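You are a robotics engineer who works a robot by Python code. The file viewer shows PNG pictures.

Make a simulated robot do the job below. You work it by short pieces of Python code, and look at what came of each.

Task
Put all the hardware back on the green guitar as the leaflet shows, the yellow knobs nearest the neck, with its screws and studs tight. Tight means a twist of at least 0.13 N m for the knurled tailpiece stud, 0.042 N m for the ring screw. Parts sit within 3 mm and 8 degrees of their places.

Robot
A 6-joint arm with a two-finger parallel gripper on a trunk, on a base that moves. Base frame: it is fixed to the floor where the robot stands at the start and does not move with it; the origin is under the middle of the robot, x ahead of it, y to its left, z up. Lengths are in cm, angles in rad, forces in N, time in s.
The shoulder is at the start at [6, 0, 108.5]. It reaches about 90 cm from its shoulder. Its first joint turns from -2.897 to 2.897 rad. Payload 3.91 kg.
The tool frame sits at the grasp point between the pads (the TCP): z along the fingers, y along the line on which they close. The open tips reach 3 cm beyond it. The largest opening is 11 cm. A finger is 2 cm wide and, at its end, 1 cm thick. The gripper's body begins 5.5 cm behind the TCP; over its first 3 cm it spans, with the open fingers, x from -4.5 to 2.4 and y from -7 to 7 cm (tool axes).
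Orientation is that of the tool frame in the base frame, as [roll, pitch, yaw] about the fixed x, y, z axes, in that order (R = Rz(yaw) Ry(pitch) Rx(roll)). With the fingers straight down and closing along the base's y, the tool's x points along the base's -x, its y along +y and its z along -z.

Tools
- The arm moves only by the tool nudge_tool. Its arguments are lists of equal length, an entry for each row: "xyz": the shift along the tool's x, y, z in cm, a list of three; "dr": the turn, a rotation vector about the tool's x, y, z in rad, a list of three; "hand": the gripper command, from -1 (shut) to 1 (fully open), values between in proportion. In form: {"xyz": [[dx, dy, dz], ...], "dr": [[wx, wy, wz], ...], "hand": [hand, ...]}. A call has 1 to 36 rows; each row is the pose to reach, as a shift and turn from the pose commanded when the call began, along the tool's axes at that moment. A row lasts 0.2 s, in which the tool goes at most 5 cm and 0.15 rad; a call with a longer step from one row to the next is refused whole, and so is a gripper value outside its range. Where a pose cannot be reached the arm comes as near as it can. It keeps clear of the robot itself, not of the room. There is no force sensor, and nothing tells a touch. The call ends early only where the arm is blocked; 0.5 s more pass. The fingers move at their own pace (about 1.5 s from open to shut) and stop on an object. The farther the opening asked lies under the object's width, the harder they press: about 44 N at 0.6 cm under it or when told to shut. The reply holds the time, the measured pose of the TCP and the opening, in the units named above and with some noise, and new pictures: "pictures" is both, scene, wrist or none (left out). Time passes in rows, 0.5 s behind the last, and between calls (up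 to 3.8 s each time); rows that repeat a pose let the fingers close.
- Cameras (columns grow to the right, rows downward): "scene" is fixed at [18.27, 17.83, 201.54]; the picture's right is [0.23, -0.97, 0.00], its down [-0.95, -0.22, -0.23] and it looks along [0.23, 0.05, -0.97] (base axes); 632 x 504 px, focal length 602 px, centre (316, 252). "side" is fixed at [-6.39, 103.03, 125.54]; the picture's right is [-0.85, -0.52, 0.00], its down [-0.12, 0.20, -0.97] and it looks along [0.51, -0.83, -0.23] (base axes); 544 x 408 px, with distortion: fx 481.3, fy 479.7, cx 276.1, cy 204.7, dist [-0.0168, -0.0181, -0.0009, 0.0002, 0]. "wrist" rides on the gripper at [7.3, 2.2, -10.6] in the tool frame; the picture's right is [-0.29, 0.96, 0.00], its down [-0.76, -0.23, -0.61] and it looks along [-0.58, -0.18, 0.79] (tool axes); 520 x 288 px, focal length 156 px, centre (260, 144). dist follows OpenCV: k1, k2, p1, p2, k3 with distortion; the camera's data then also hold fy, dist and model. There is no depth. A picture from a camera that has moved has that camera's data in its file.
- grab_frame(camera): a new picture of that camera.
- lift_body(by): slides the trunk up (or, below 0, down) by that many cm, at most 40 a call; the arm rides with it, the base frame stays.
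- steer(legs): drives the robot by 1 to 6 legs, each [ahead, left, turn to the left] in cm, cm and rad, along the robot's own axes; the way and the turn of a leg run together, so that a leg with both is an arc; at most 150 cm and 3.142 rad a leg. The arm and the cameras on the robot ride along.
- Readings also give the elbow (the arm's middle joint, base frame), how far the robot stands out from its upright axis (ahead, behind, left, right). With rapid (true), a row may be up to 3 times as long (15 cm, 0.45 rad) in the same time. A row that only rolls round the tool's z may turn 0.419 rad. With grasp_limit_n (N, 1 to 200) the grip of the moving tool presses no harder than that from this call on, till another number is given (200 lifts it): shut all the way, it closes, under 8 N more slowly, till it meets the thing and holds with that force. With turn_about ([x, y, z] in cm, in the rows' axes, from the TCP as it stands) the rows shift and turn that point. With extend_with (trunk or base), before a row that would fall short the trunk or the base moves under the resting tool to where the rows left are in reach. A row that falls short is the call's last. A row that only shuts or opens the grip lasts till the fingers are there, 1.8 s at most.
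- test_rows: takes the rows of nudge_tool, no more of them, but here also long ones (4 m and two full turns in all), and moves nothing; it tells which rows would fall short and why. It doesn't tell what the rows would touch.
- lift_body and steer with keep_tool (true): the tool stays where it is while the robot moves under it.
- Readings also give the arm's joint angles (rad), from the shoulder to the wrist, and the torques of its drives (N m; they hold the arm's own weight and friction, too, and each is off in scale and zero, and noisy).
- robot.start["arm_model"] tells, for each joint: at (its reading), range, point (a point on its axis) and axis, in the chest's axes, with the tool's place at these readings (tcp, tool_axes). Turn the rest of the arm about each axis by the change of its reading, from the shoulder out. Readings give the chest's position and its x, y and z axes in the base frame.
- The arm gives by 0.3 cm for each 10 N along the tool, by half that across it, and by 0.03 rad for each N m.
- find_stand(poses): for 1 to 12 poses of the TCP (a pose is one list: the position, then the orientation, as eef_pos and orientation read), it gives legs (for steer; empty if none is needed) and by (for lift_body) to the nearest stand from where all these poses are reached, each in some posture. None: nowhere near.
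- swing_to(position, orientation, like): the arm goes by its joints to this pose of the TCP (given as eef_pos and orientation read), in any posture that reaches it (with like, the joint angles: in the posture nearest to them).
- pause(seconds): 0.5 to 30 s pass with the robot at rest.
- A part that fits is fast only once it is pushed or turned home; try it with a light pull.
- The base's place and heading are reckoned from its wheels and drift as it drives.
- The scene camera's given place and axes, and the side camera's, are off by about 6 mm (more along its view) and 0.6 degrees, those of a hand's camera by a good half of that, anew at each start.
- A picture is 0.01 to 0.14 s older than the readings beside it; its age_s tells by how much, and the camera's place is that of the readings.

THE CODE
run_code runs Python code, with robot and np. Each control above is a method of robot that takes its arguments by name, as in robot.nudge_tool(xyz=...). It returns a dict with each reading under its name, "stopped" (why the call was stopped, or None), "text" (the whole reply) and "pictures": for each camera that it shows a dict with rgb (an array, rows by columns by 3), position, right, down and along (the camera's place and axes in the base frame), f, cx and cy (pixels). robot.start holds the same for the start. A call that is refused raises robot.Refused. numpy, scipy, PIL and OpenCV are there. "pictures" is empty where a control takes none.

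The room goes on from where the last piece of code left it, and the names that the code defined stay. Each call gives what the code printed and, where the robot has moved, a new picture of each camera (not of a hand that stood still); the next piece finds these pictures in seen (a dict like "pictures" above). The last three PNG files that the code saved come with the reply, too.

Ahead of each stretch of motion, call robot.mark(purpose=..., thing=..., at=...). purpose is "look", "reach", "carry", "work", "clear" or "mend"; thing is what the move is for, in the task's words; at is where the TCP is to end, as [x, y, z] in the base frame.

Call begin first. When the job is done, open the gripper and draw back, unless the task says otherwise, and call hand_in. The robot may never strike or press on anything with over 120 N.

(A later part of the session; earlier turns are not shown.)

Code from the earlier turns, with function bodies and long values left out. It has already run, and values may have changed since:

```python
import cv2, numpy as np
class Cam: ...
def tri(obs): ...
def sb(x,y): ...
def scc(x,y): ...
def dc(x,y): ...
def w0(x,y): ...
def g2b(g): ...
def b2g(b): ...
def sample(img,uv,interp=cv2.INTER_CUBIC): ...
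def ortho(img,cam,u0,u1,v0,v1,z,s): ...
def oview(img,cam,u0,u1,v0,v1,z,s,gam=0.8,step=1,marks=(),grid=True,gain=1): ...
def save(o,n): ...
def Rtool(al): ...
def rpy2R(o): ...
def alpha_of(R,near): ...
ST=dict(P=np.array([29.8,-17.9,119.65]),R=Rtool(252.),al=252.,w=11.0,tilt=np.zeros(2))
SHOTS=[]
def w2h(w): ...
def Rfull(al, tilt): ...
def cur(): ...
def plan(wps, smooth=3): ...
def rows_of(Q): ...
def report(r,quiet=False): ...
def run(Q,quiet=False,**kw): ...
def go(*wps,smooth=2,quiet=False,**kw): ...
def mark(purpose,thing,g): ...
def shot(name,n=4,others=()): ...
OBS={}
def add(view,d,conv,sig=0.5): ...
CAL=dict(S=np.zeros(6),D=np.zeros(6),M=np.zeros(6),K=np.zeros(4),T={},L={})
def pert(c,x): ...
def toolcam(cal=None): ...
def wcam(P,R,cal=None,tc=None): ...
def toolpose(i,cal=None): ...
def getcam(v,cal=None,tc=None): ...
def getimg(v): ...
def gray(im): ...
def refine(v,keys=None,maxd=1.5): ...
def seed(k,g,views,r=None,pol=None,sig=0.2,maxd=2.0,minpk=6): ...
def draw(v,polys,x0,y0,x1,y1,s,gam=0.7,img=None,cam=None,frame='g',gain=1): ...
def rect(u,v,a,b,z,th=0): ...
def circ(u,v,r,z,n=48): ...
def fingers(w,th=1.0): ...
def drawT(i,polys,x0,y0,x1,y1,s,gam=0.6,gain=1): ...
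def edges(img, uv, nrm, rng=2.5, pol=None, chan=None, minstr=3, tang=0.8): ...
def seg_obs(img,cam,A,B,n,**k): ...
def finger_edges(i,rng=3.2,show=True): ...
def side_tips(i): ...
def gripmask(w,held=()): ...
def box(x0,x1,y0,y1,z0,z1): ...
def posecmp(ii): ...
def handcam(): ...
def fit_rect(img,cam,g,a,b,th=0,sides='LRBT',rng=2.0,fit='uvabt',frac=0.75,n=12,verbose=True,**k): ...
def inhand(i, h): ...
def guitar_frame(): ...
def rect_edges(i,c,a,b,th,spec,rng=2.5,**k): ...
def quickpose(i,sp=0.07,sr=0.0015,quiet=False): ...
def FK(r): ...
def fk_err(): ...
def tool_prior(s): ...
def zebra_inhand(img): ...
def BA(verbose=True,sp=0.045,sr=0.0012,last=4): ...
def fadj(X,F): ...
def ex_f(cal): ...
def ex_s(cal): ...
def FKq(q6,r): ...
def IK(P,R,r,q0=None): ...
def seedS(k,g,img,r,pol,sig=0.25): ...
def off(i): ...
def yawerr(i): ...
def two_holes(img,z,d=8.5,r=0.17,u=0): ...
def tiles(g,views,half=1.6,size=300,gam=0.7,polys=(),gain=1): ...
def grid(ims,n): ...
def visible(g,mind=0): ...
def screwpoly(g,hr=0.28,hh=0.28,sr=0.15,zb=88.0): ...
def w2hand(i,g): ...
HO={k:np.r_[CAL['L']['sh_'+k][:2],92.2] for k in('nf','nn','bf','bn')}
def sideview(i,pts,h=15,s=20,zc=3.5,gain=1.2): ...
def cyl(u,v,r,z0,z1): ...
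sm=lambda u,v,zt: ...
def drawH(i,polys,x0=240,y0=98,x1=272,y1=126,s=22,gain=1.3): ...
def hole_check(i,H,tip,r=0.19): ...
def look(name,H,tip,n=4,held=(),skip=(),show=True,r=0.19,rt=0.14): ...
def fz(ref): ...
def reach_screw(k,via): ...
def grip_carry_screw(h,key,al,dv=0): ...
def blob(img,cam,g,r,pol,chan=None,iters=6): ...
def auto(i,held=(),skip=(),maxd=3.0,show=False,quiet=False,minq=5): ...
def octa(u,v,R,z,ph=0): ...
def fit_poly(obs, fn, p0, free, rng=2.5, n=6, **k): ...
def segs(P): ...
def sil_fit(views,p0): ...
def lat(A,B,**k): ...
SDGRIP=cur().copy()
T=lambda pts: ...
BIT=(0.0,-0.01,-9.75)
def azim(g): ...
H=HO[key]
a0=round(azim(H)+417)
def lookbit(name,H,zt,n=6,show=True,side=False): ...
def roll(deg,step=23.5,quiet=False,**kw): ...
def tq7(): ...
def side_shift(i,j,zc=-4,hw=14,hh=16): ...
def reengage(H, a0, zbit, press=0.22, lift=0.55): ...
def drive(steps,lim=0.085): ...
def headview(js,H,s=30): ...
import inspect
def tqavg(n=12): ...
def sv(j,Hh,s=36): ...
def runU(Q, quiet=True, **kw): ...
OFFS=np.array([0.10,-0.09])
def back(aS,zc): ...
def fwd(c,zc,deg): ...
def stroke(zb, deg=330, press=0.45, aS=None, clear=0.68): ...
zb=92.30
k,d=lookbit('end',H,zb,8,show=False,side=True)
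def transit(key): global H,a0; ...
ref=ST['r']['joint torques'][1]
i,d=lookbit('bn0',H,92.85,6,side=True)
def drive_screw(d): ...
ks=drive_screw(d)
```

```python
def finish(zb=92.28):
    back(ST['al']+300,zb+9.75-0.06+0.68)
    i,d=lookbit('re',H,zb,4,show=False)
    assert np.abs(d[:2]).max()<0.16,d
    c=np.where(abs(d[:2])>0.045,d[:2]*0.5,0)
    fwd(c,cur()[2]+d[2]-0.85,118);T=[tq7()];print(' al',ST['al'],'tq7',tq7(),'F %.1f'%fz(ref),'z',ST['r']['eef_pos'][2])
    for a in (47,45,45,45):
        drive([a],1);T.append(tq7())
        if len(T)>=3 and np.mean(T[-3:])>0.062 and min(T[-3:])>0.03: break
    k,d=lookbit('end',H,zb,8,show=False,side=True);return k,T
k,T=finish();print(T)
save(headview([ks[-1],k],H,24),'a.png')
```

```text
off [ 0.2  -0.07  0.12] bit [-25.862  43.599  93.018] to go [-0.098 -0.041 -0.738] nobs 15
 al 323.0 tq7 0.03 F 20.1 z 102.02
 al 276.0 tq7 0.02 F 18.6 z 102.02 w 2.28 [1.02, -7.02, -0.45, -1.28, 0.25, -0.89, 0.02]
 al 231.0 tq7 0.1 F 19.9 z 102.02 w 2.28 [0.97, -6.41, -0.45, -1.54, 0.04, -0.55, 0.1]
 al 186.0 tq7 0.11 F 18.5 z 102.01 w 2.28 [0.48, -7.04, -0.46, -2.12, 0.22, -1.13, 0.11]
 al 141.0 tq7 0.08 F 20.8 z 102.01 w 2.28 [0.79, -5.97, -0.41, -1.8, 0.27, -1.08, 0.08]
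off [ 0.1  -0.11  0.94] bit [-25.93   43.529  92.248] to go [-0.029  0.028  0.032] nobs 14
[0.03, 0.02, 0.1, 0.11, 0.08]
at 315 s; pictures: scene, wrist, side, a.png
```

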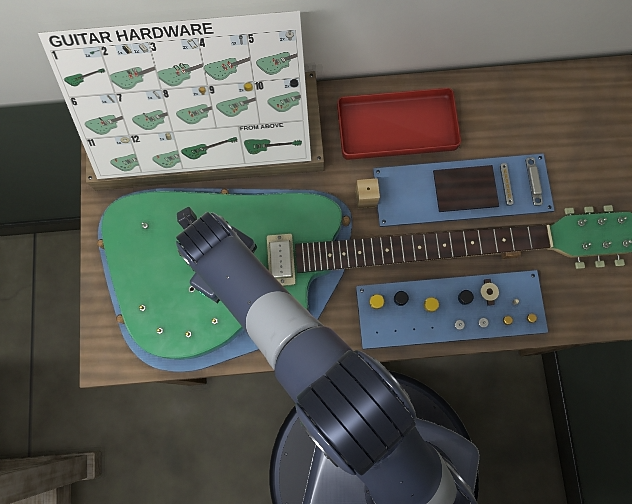

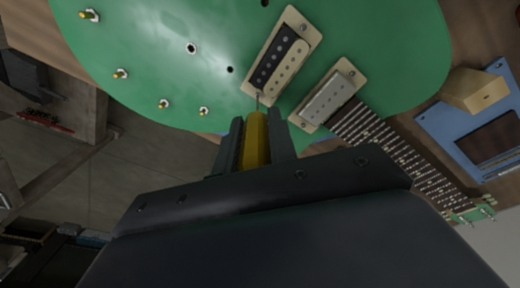

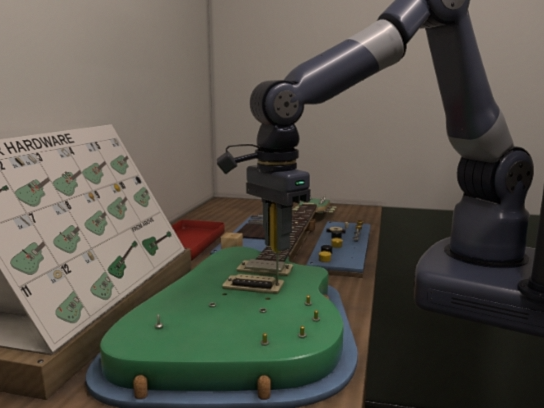

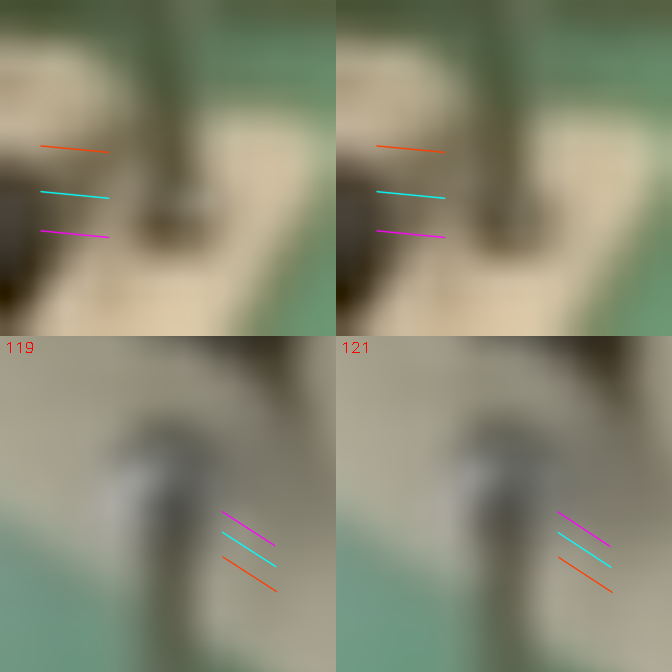

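```python
OFFS=np.array([0.10,-0.11])
transit('nn');ref=ST['r']['joint torques'][1]
i,d=lookbit('nn0',H,92.85,6,side=True)
```

```text
t318.8 g [-17.74  43.59 102.93] err [ 0.32 -0.11  0.08] rot [-4.  2. -3.] al 463.0 w 2.28 tq [0.89, -13.74, -0.3, -5.71, -0.01, -0.06, 0.06] ch 108.43 
shot 122 d2 d3 d4 bh_f bh_n th_f th_n np0 np1 np2 np3 np4 np5 wb0 wb1 wb2 wb3 wb4 wb5
off [ 0.16 -0.07  0.09] bit [-17.933  43.589  93.188] to go [-0.021 -0.    -0.338] nobs 19
at 319 s; pictures: scene, wrist, side, a.png
```

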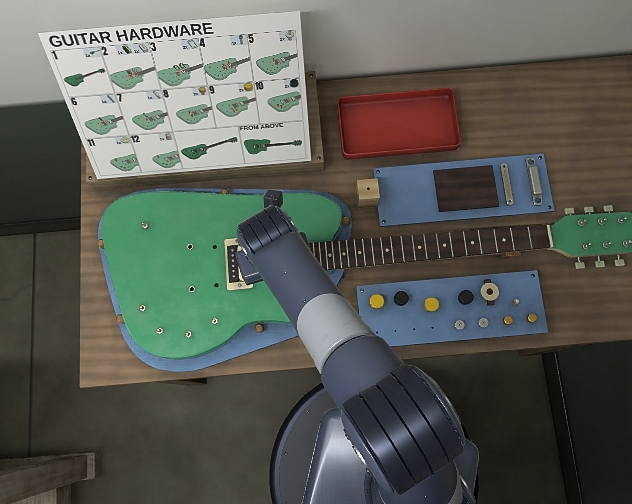

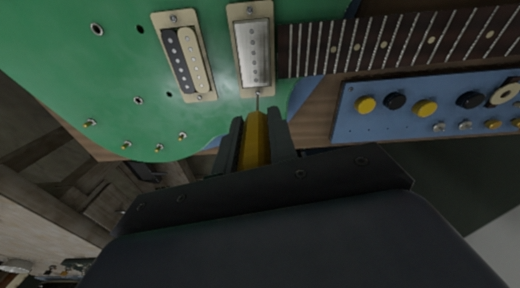

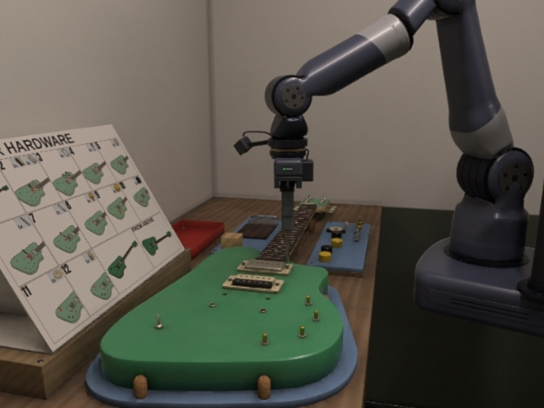

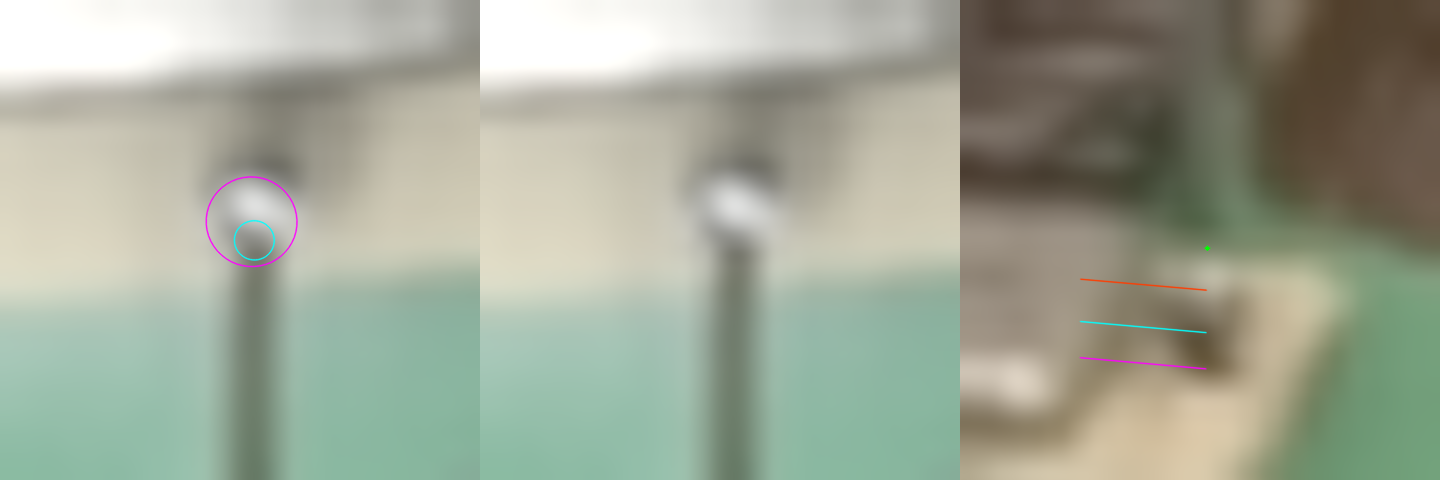

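```python
ks=drive_screw(d)
```

```text
t319.6 g [-17.9   43.5  102.27] err [ 0.15 -0.2   0.37] rot [-6.  1. -3.] al 463.0 w 2.28 tq [0.96, -9.73, -0.34, -3.68, -0.04, -0.7, 0.08] ch 108.46 
off [ 0.15 -0.09  0.39] bit [-17.953  43.554  92.536] to go [-0.002  0.035  0.024] nobs 20
F 9.4
 al 133.0 tq7 0.01 F 5.9 z 102.21 w 2.28 [1.05, -11.21, -0.35, -4.43, -0.21, -0.59, 0.01]
off [ 0.11 -0.12  0.33] bit [-17.931  43.562  92.479] to go [-0.024  0.027  0.021] nobs 16
off [ 0.05 -0.06 -0.01] bit [-18.007  43.63   93.088] to go [ 0.052 -0.041 -0.608] nobs 19
off [ 0.12 -0.12  0.58] bit [-17.932  43.565  92.421] to go [-0.023  0.024  0.059] nobs 15
  -> al 133.0 tq7 0.03 F 10.9 bit z 92.421
off [ 0.09 -0.1   0.08] bit [-17.973  43.605  93.117] to go [ 0.018 -0.016 -0.702] nobs 18
off [ 0.1  -0.08  0.78] bit [-17.935  43.565  92.458] to go [-0.02   0.024 -0.043] nobs 15
  -> al 133.0 tq7 0.04 F 15.6 bit z 92.458
off [ 0.07 -0.08  0.07] bit [-17.99   43.605  93.041] to go [ 0.035 -0.017 -0.691] nobs 20
off [ 0.09 -0.08  0.66] bit [-17.935  43.565  92.289] to go [-0.02   0.024  0.061] nobs 15
  -> al 133.0 tq7 0.03 F 12.1 bit z 92.289
[(np.float64(0.03), np.float64(0.011)), (np.float64(0.002), np.float64(-0.007)), (np.float64(0.132), np.float64(-0.008))]
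at 348 s; pictures: scene, wrist, side, a.png
```

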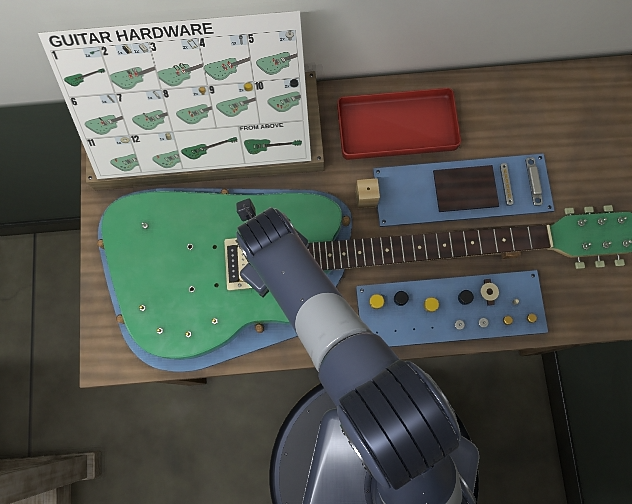

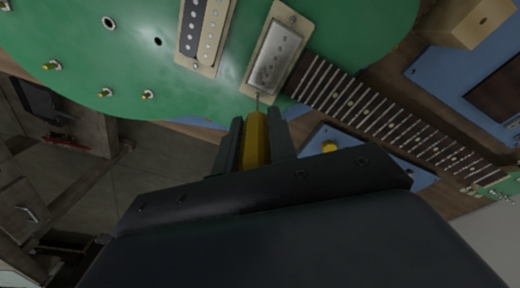

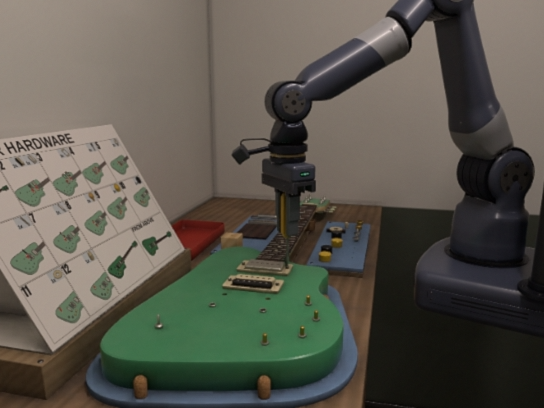

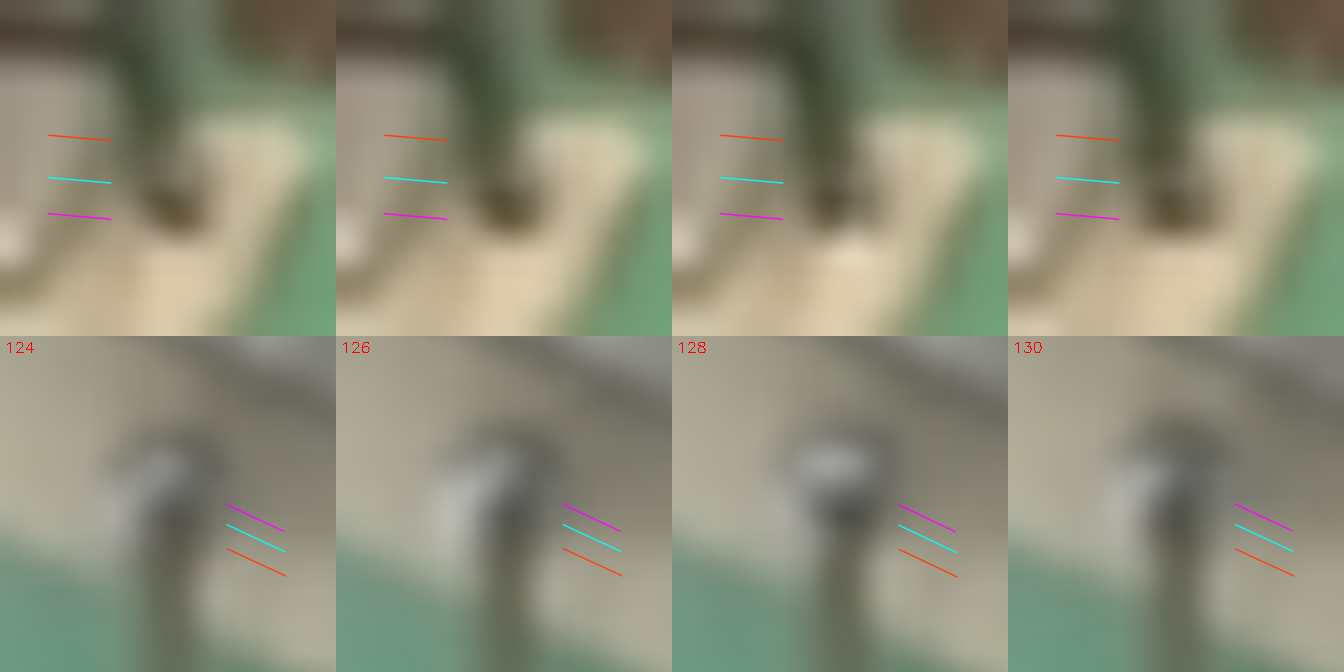

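```python
k,T=finish();print(T)
save(headview([ks[-1],k],H,24),'a.png')
```

```text
off [ 0.04 -0.1   0.13] bit [-17.973  43.613  93.026] to go [ 0.018 -0.024 -0.746] nobs 16
 al 315.0 tq7 0.06 F 20.9 z 101.94
 al 268.0 tq7 0.06 F 19.7 z 101.93 w 2.28 [0.59, -5.33, -0.32, -0.06, 0.04, -0.32, 0.06]
 al 223.0 tq7 0.1 F 20.1 z 101.93 w 2.28 [1.5, -5.17, -0.33, -1.18, 0.07, -0.63, 0.1]
off [ 0.1  -0.07  0.93] bit [-17.92   43.617  92.233] to go [-0.035 -0.028  0.047] nobs 9
[0.06, 0.06, 0.1]
at 355 s; pictures: scene, wrist, side, a.png
```

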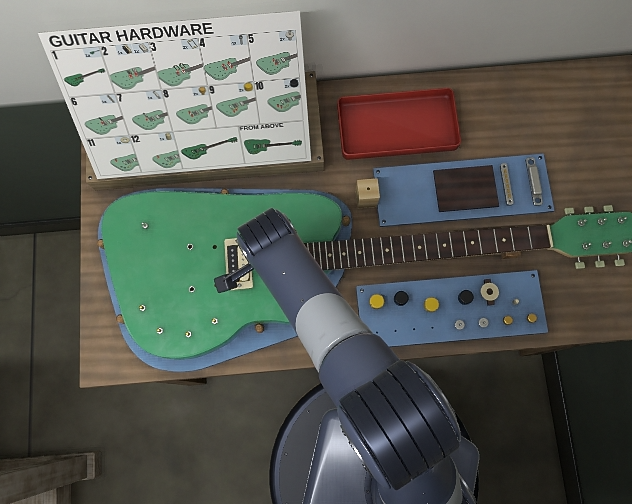

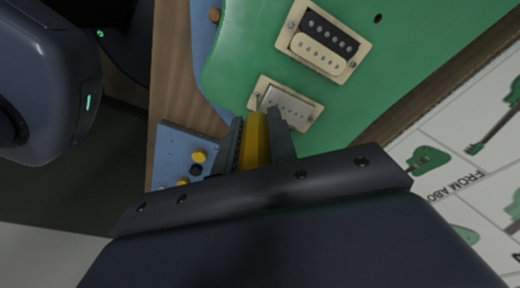

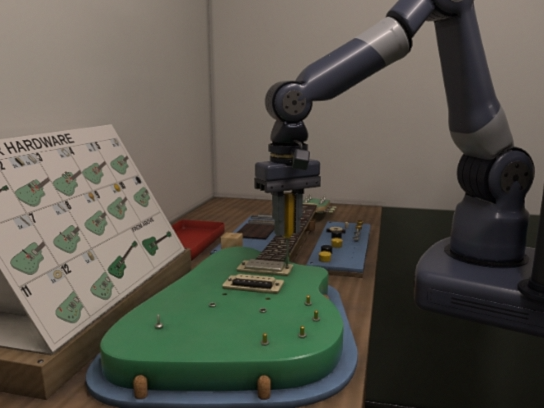

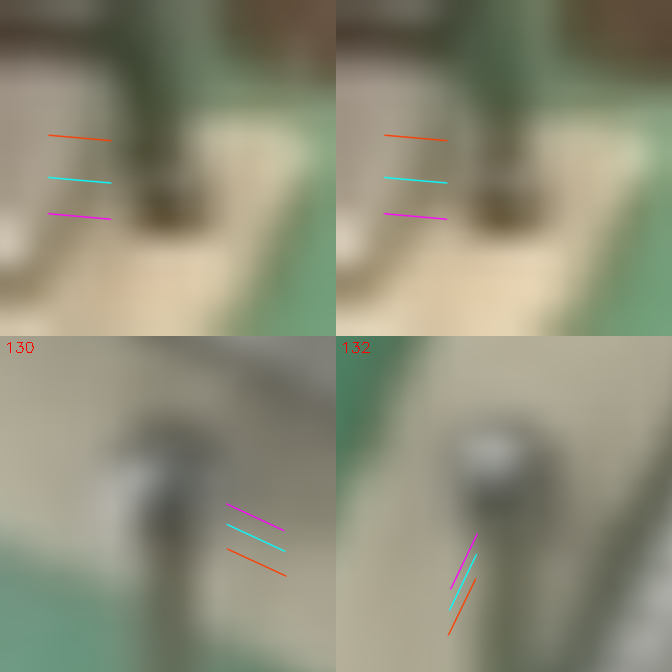

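```python
drive([44,44],1)
k,d=lookbit('end',H,92.25,8,show=False,side=True)
print(SDGRIP if 'SDGRIP' in globals() else None)
print([(j,SHOTS[j]['log']['cmd'].round(3).tolist(),off(j).round(2).tolist(),inhand(j,BIT).round(2).tolist()) for j in (63,64,65)])
save(np.hstack(tiles([-0.22,60.42,91.96],[63,64,65,'S','D'],2.5,280)),'a.png')
```

```text
al 179.0 tq7 0.13 F 20.1 z 101.93 w 2.28 [1.34, -5.19, -0.38, -1.05, 0.02, -0.74, 0.13]
 al 135.0 tq7 0.12 F 18.9 z 101.93 w 2.28 [1.11, -5.68, -0.39, -0.94, -0.22, -0.88, 0.12]
off [ 0.15 -0.12  0.95] bit [-17.929  43.568  92.255] to go [-0.026  0.021 -0.005] nobs 16
[ -0.18   60.415  96.    292.95    0.      0.002   0.024]
[(63, [0.104, 60.403, 102.0, 293.1, 4.0, 0.002, 0.024], [0.17, 0.02, -0.03], [0.03, 60.42, 92.22]), (64, [-0.18, 60.415, 96.0, 292.95, 3.2, 0.002, 0.024], [0.14, 0.0, 0.14], [-0.27, 60.39, 86.39]), (65, [-0.512, 60.101, 105.0, 292.95, 0.0, 0.0, 0.0], [0.18, 0.0, 0.09], [-0.3, 60.11, 95.34])]
at 357 s; pictures: scene, wrist, side, a.png
```

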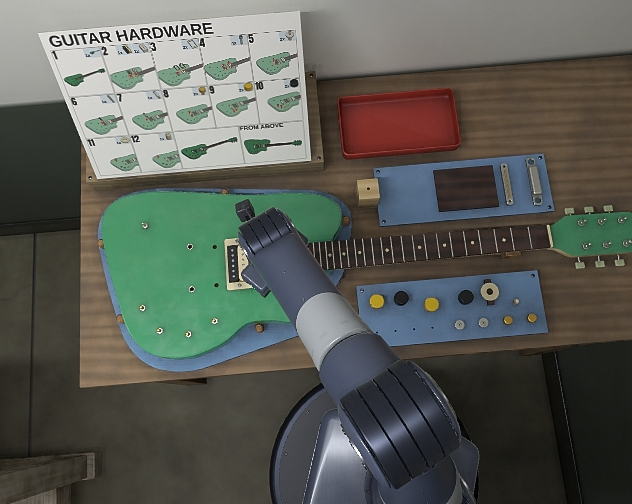

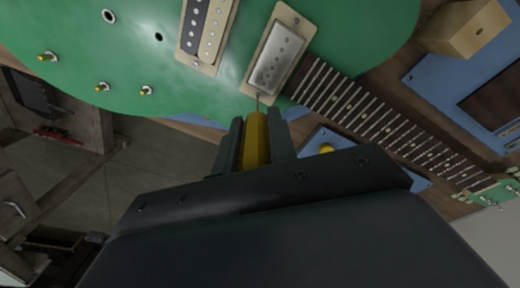

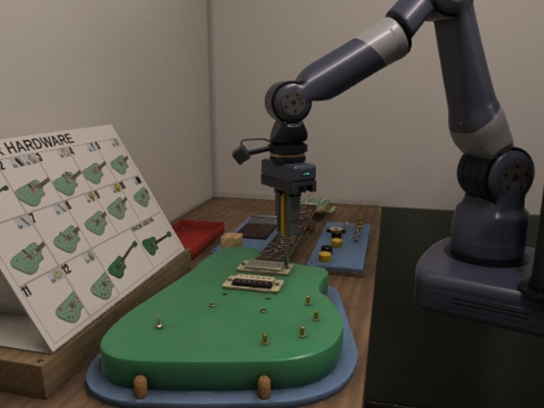

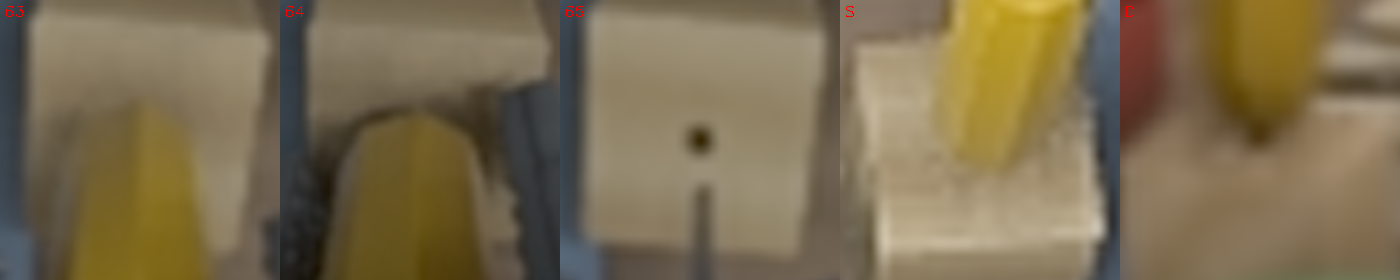

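```python
g0=np.array([-0.22,60.42,91.96]);vs=[(v,s) for v,s in visible(g0) if v>=65];print(vs)
ob=[];names=[]
for v,s in vs:
    if v not in CAL['T'] or sum(k[0]==v for k in OBS)<8: continue
    c=getcam(v);g,pk=blob(getimg(v),c,g0,0.22,-1)
    if g is not None and pk>15 and np.linalg.norm(g-g0)<0.5: ob.append((c,c.proj(g2b(g))));names.append(v);print(v,g.round(3),round(pk),round(blob.q),b2g(c.C).round(1))
X,e=tri(ob);print(b2g(X),e)
print([k for k in CAL['L'] if np.hypot(*(CAL['L'][k][:2]-g0[:2]))<15],{k:CAL['L'][k].round(2) for k in CAL['L'] if np.hypot(*(CAL['L'][k][:2]-g0[:2]))<8})
```

```text
[(65, 6.7), (69, 10.0), (70, 7.9), (73, 7.8), (77, 7.8), (80, 8.0), (81, 7.9), (84, 7.9), (85, 7.9), (88, 9.6), (89, 7.9), (92, 7.9), (95, 6.5), (97, 6.5), (99, 6.5), (101, 6.5), (104, 5.6), (105, 5.6), (110, 6.5), (113, 7.4), (115, 7.4), (117, 7.4), (119, 7.5), (121, 7.4), (124, 9.6), (126, 9.7), (128, 9.6), (130, 9.7), (133, 9.4)]
69 [-0.183 60.461 91.96 ] 82 39 [-12.4  47.3 112.7]
70 [-0.197 60.383 91.96 ] 83 40 [-20.3  59.  112.6]
73 [-0.187 60.397 91.96 ] 94 55 [-20.4  59.  112.5]
77 [-0.187 60.364 91.96 ] 88 49 [-20.5  59.1 112.6]
80 [-0.203 60.413 91.96 ] 75 39 [-14.5  45.7 112.5]
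81 [-0.187 60.404 91.96 ] 93 57 [-20.5  59.  112.4]
84 [-0.205 60.397 91.96 ] 88 50 [-20.5  59.1 112.3]
88 [-0.202 60.427 91.96 ] 96 38 [-12.8  47.  112.4]
89 [-0.203 60.402 91.96 ] 93 55 [-20.4  59.  112.4]
92 [-0.19  60.405 91.96 ] 93 57 [-20.5  58.9 112.4]
104 [-0.2   60.418 91.96 ] 41 31 [-27.4  45.  112.4]
105 [-0.2   60.417 91.96 ] 41 36 [-27.4  45.  112.4]
113 [-0.199 60.41  91.96 ] 52 32 [-29.9  49.9 112.5]
115 [-0.153 60.427 91.96 ] 62 32 [-29.8  49.8 112.5]
117 [-0.162 60.415 91.96 ] 62 37 [-29.9  49.8 112.4]
119 [-0.191 60.41  91.96 ] 55 33 [-29.9  49.9 112.3]
121 [-0.13  60.415 91.96 ] 56 35 [-30.   49.8 112.3]
124 [-0.195 60.424 91.96 ] 81 44 [-21.   50.3 112.6]
126 [-0.18  60.424 91.96 ] 77 43 [-20.9  50.3 112.5]
128 [-0.191 60.426 91.96 ] 77 45 [-21.   50.4 112.5]
130 [-0.199 60.415 91.96 ] 77 43 [-20.9  50.4 112.4]
133 [-0.184 60.431 91.96 ] 77 42 [-21.1  50.2 112.4]
[-0.2371 60.3939 92.0065] [[0.5, -0.0], [0.1, -0.1], [-0.0, -0.0], [0.2, -0.3], [0.0, 0.1], [-0.1, 0.0], [0.1, 0.0], [0.1, 0.0], [0.0, 0.1], [-0.1, 0.1], [-0.1, 0.1], [-0.1, 0.1], [0.2, 0.1], [-0.1, -0.0], [0.0, -0.1], [0.1, 0.0], [-0.1, -0.2], [-0.1, 0.1], [-0.1, 0.0], [-0.1, 0.1], [0.1, 0.0], [-0.2, 0.1]]
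['bm1', 'bm2', 'd1', 'd2', 'd3', 'd4', 'sdtop', 'cp0', 'zb0', 'zc0', 'cp1', 'zb1', 'zc1', 'cp2', 'zb2', 'zc2', 'cp3', 'zb3', 'zc3', 'cp4', 'zb4', 'zc4', 'cp5', 'zb5', 'zc5'] {'bm1': array([ 2.67, 55.09, 86.75]), 'bm2': array([ 2.64, 65.73, 86.7 ]), 'sdtop': array([  0.03,  60.38, 100.67]), 'cp0': array([ 5.42, 57.31, 89.45]), 'cp1': array([ 5.43, 58.29, 89.45]), 'cp2': array([ 5.41, 59.29, 89.45]), 'cp3': array([ 5.42, 60.3 , 89.45]), 'cp4': array([ 5.4 , 61.3 , 89.45]), 'cp5': array([ 5.41, 62.3 , 89.45])}
at 357 s; pictures: none, as the robot has not moved
```

```python
SH=np.array([-0.21,60.41,91.97])
mark('carry','screwdriver',[SH[0],SH[1],96.1])
p=cur()[:2];uv=SH[:2]-[0.16,-0.02]
go(dict(z=103.4,step=1.2),dict(uv=p+(uv-p)*0.2,z=104.6,al=167),dict(uv=p+(uv-p)*0.93,z=104,al=283),dict(uv=uv,z=102.8,al=292.95,n=2),dict(z=102.0,n=2))
ref=ST['r']['joint torques'][1]
s=shot('sdb',8,('side',));i=len(SHOTS)-1;auto(i);quickpose(i);t=inhand(i,BIT);print('off',off(i).round(2),'bit',t.round(3),'to go',(SH-t).round(3))
hh=w2hand(i,SH);save(np.hstack([drawH(i,[circ(hh[0],hh[1],0.2,hh[2]),circ(*BIT[:2],0.13,BIT[2])],245,83,269,107,20),drawH(i,[],245,83,269,107,20)]),'a.png')
```

```text
t362.6 g [ -0.32  60.2  102.09] err [ 0.05 -0.23  0.09] rot [ 1. -1. -0.] al 292.9 w 2.28 tq [1.07, -19.66, -0.38, -6.41, 0.08, -0.01, 0.04] ch 108.49 
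shot 134 np5
quickpose [ 0.0536 -0.0149 -0.0343 -0.0003 -0.0004 -0.0002] res/sig [-0.2, 0.1]
off [ 0.07 -0.06 -0.01] bit [-0.274 60.384 92.235] to go [ 0.064  0.026 -0.265]
at 363 s; pictures: scene, wrist, side, a.png
```

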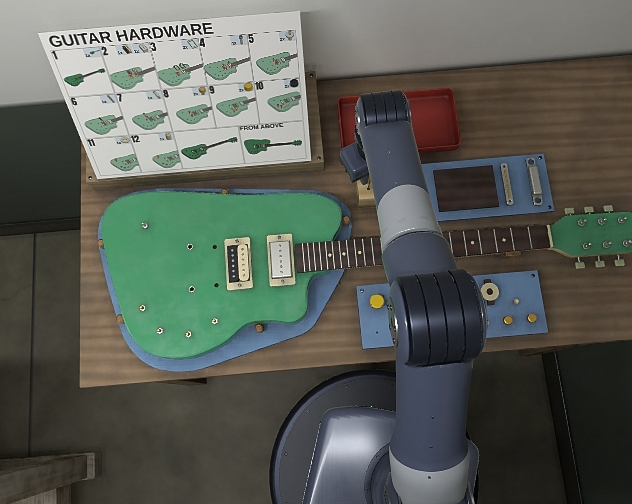

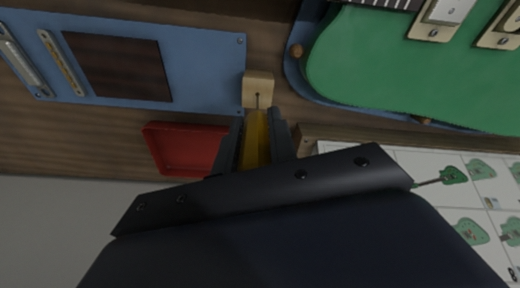

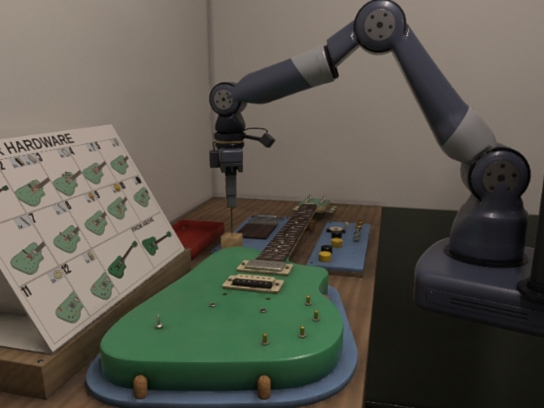

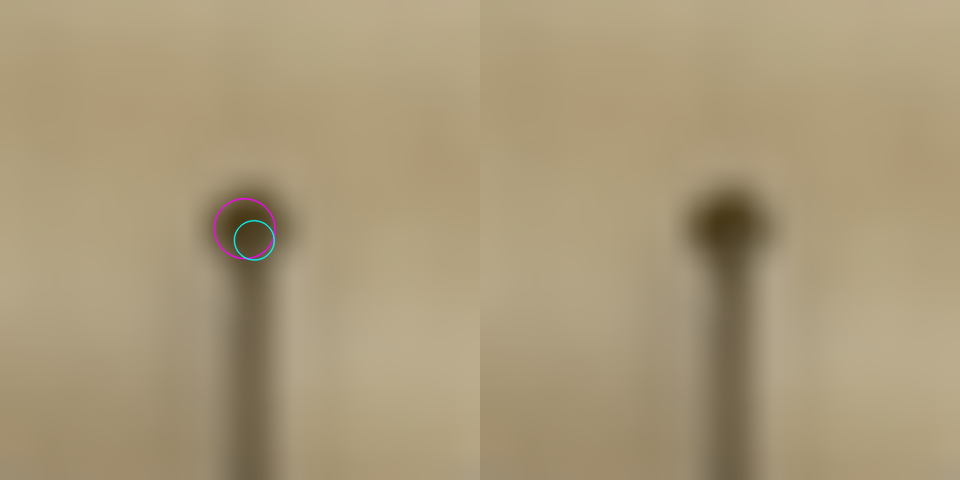

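```python
go(dict(d=(0.02,0,-0.85),step=0.3),smooth=1);F=fz(ref);print('F %.1f'%F)
assert F<4
go(dict(z=96.6,step=1.2),dict(z=96.1,step=0.3));print('F %.1f'%fz(ref))
s=shot('sdc',6,('side',));i=len(SHOTS)-1;auto(i);quickpose(i);print(off(i),inhand(i,BIT))
```

```text
t363.4 g [ -0.22  60.36 101.32] err [ 0.13 -0.07  0.17] rot [ 1. -1. -0.] al 292.9 w 2.28 tq [1.09, -19.11, -0.28, -6.22, 0.07, 0.0, 0.0] ch 108.49 
F 1.0
t365.0 g [-0.1  60.3  96.19] err [ 0.25 -0.13  0.09] rot [ 1. -1. -0.] al 292.9 w 2.28 tq [1.57, -19.25, -0.38, -5.7, 0.06, -0.02, -0.03] ch 108.49 
F 0.8
shot 135 
quickpose [0. 0. 0. 0. 0. 0.] res/sig []
[ 0.166  -0.0357  0.0586] [-0.1553 60.4049 86.4087]
at 365 s; pictures: scene, wrist, side
```

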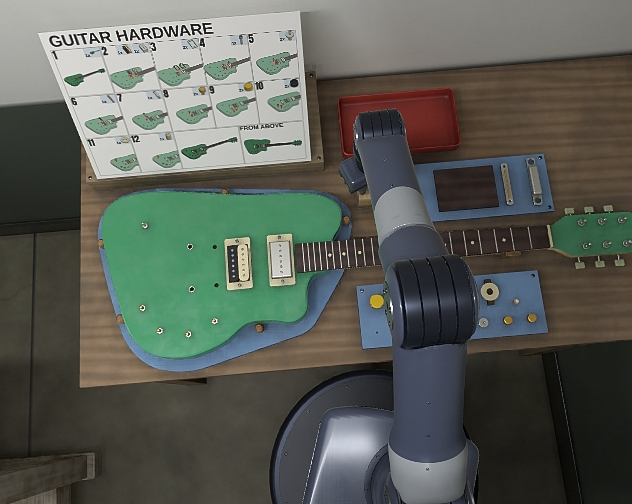

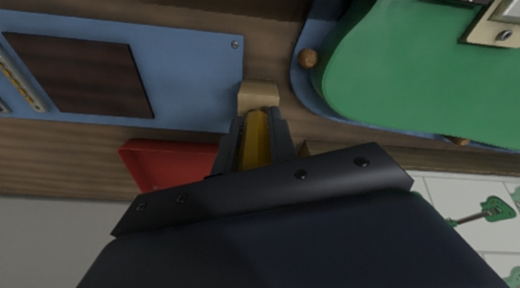

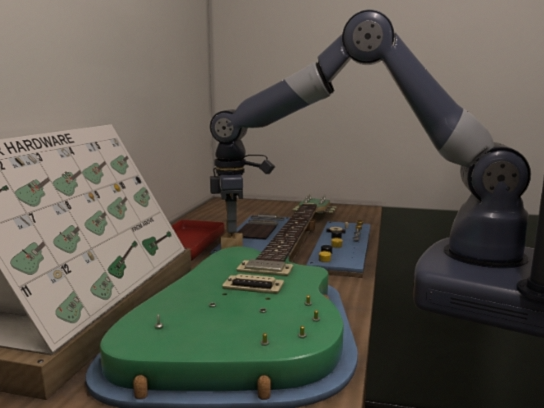

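```python
gp=np.array([16.5,33.3,88.6]);vs=sorted(visible(gp),key=lambda a:-a[1]);print(vs[:30])
vv=[v for v,s in vs[:7]]+['S']
T=tiles(gp,vv,4.5,380);save(np.vstack([np.hstack(T[:4]),np.hstack(T[4:])]),'a.png')
im=getimg('S');save(cv2.resize(np.clip(im[5:180,35:320],0,255).astype(np.uint8),None,fx=5,fy=5,interpolation=cv2.INTER_CUBIC),'b.png')
T=tiles(gp+[4,0,0],['D'],9,900);save(T[0],'c.png')
```

```text
[(57, 14.2), (58, 11.0), (12, 6.8), (11, 5.9), (1, 5.8), (91, 5.7), (90, 5.6), (123, 5.6), (122, 5.5), (125, 5.5), (127, 5.5), (129, 5.5), (2, 5.3), (68, 5.0), (72, 5.0), (75, 5.0), (79, 5.0), (112, 5.0), (66, 4.9), (67, 4.9), (71, 4.9), (74, 4.9), (78, 4.9), (111, 4.9), (114, 4.9), (116, 4.9), (118, 4.9), (103, 4.6), (93, 4.5), (94, 4.5)]
at 365 s; pictures: a.png, b.png, c.png
```

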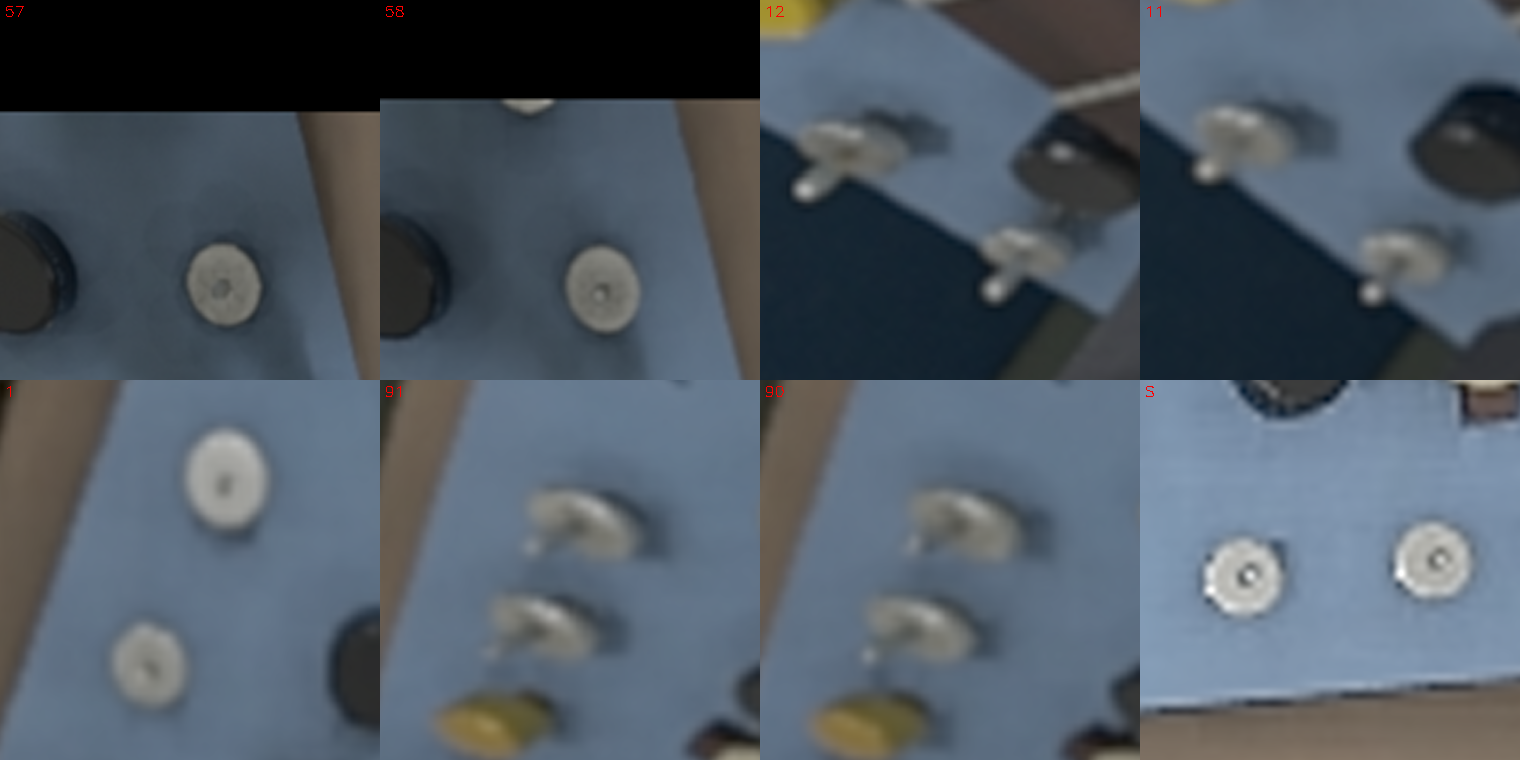

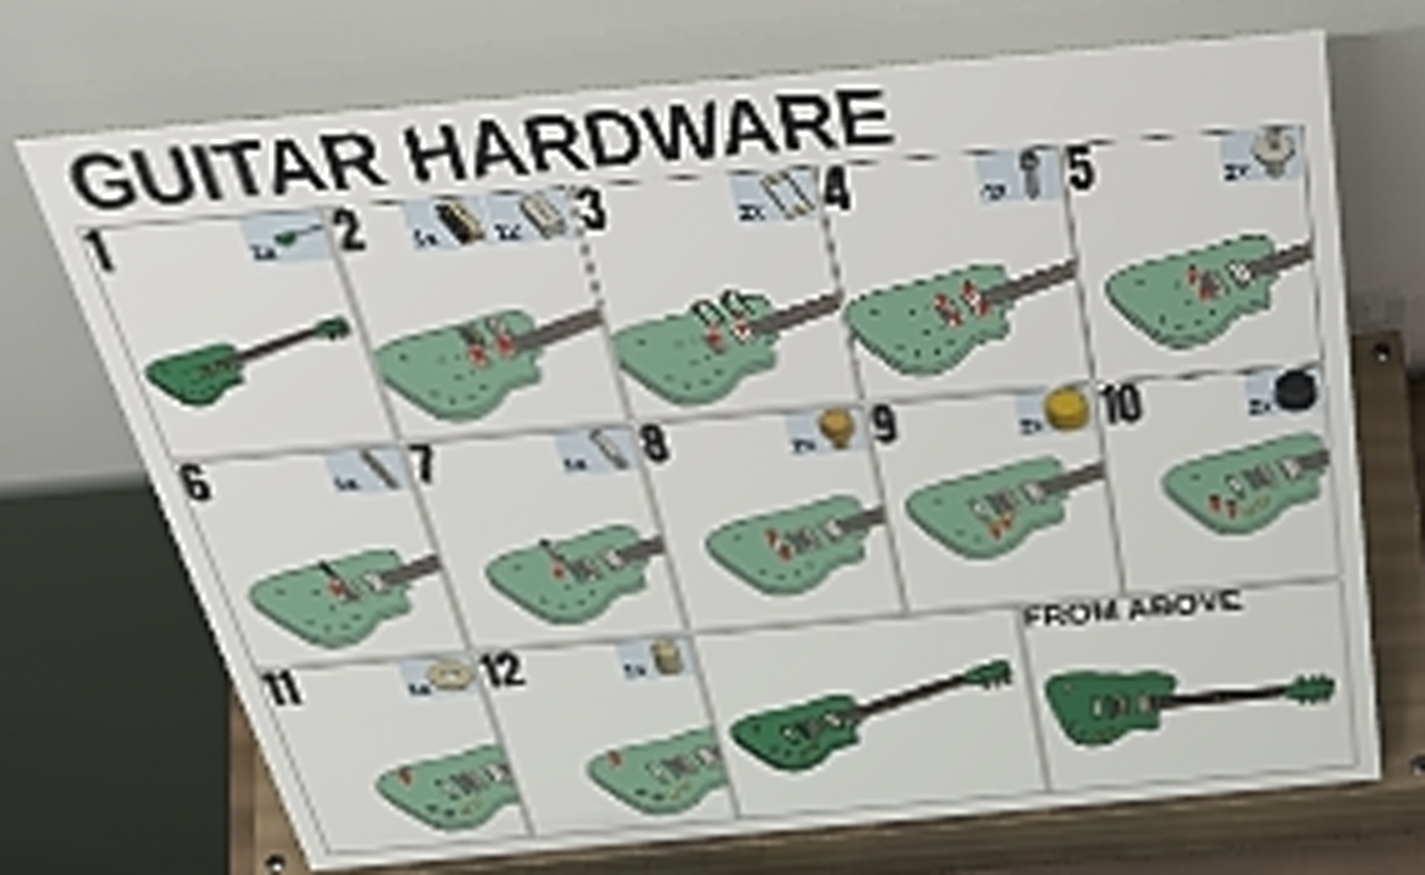

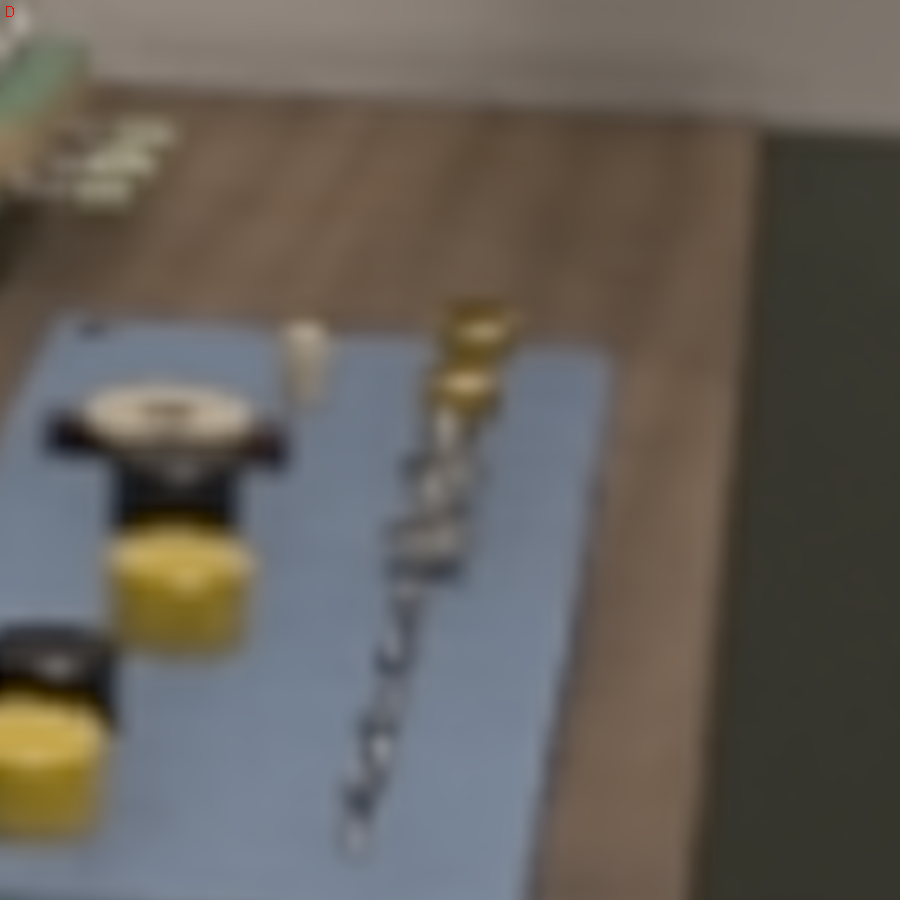

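```python
def tile2g(g,v,half,size,xy):
    c=getcam(v);X=g2b(g);uv=c.proj(X);dep=(X-c.C)@c.R[:,2];hh=max(5,half*c.f/dep)
    return c,uv+((np.array(xy)+.5)/size*2-1)*hh
def T3(pts,g=gp,half=4.5,size=380):
    X,e=tri([tile2g(g,v,half,size,xy) for v,xy in pts]);print(b2g(X).round(3),e);return b2g(X)
pin1=T3([(57,(222,288)),(58,(601-380,293)),(12,(806-760,188)),(11,(1208-1140,170)),(1,(225,483-380)),(91,(533-380,546-380)),(90,(915-760,547-380)),('S',(1249-1140,575-380))])
pin2=T3([(12,(995-760,290)),(11,(1372-1140,292)),(1,(150,668-380)),(91,(492-380,654-380)),(90,(870-760,656-380)),('S',(1438-1140,559-380))])
w1=T3([(57,(224,284)),(58,(603-380,289)),(12,(853-760,148)),(11,(1243-1140,137)),(1,(227,479-380)),(91,(585-380,525-380)),(90,(966-760,526-380)),('S',(1243-1140,577-380))])
w2=T3([(12,(1026-760,253)),(11,(1404-1140,257)),(1,(150,665-380)),(91,(545-380,630-380)),(90,(924-760,631-380)),('S',(1432-1140,560-380))])
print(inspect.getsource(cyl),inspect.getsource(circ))
vs=[57,58,12,11,91,123,122,129,68,'D']
P=lambda w:[circ(w[0],w[1],0.85,w[2]+0.12),circ(w[0],w[1],0.85,w[2]-0.15),circ(w[0],w[1],0.2,pin1[2]),circ(w[0],w[1],0.3,87.98)]
T=tiles(w1,vs,1.9,300,polys=P(w1));T2=tiles(w1,vs,1.9,300)
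save(np.vstack([np.hstack(T[:5]),np.hstack(T2[:5]),np.hstack(T[5:]),np.hstack(T2[5:])]),'a.png')
```

```text
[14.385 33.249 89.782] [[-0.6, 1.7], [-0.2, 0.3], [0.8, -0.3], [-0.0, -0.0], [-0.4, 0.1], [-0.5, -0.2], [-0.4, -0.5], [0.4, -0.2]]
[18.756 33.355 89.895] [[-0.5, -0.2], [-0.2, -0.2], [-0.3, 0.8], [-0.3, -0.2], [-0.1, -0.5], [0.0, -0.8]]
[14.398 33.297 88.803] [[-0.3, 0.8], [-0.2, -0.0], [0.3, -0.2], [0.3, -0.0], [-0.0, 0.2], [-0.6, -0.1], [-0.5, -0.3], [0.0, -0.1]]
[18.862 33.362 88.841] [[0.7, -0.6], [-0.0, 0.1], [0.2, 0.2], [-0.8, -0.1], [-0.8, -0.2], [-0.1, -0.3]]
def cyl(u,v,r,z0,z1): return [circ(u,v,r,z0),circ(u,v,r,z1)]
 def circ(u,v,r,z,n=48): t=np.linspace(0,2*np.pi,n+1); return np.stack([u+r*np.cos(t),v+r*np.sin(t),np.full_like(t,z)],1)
at 365 s; pictures: a.png
```

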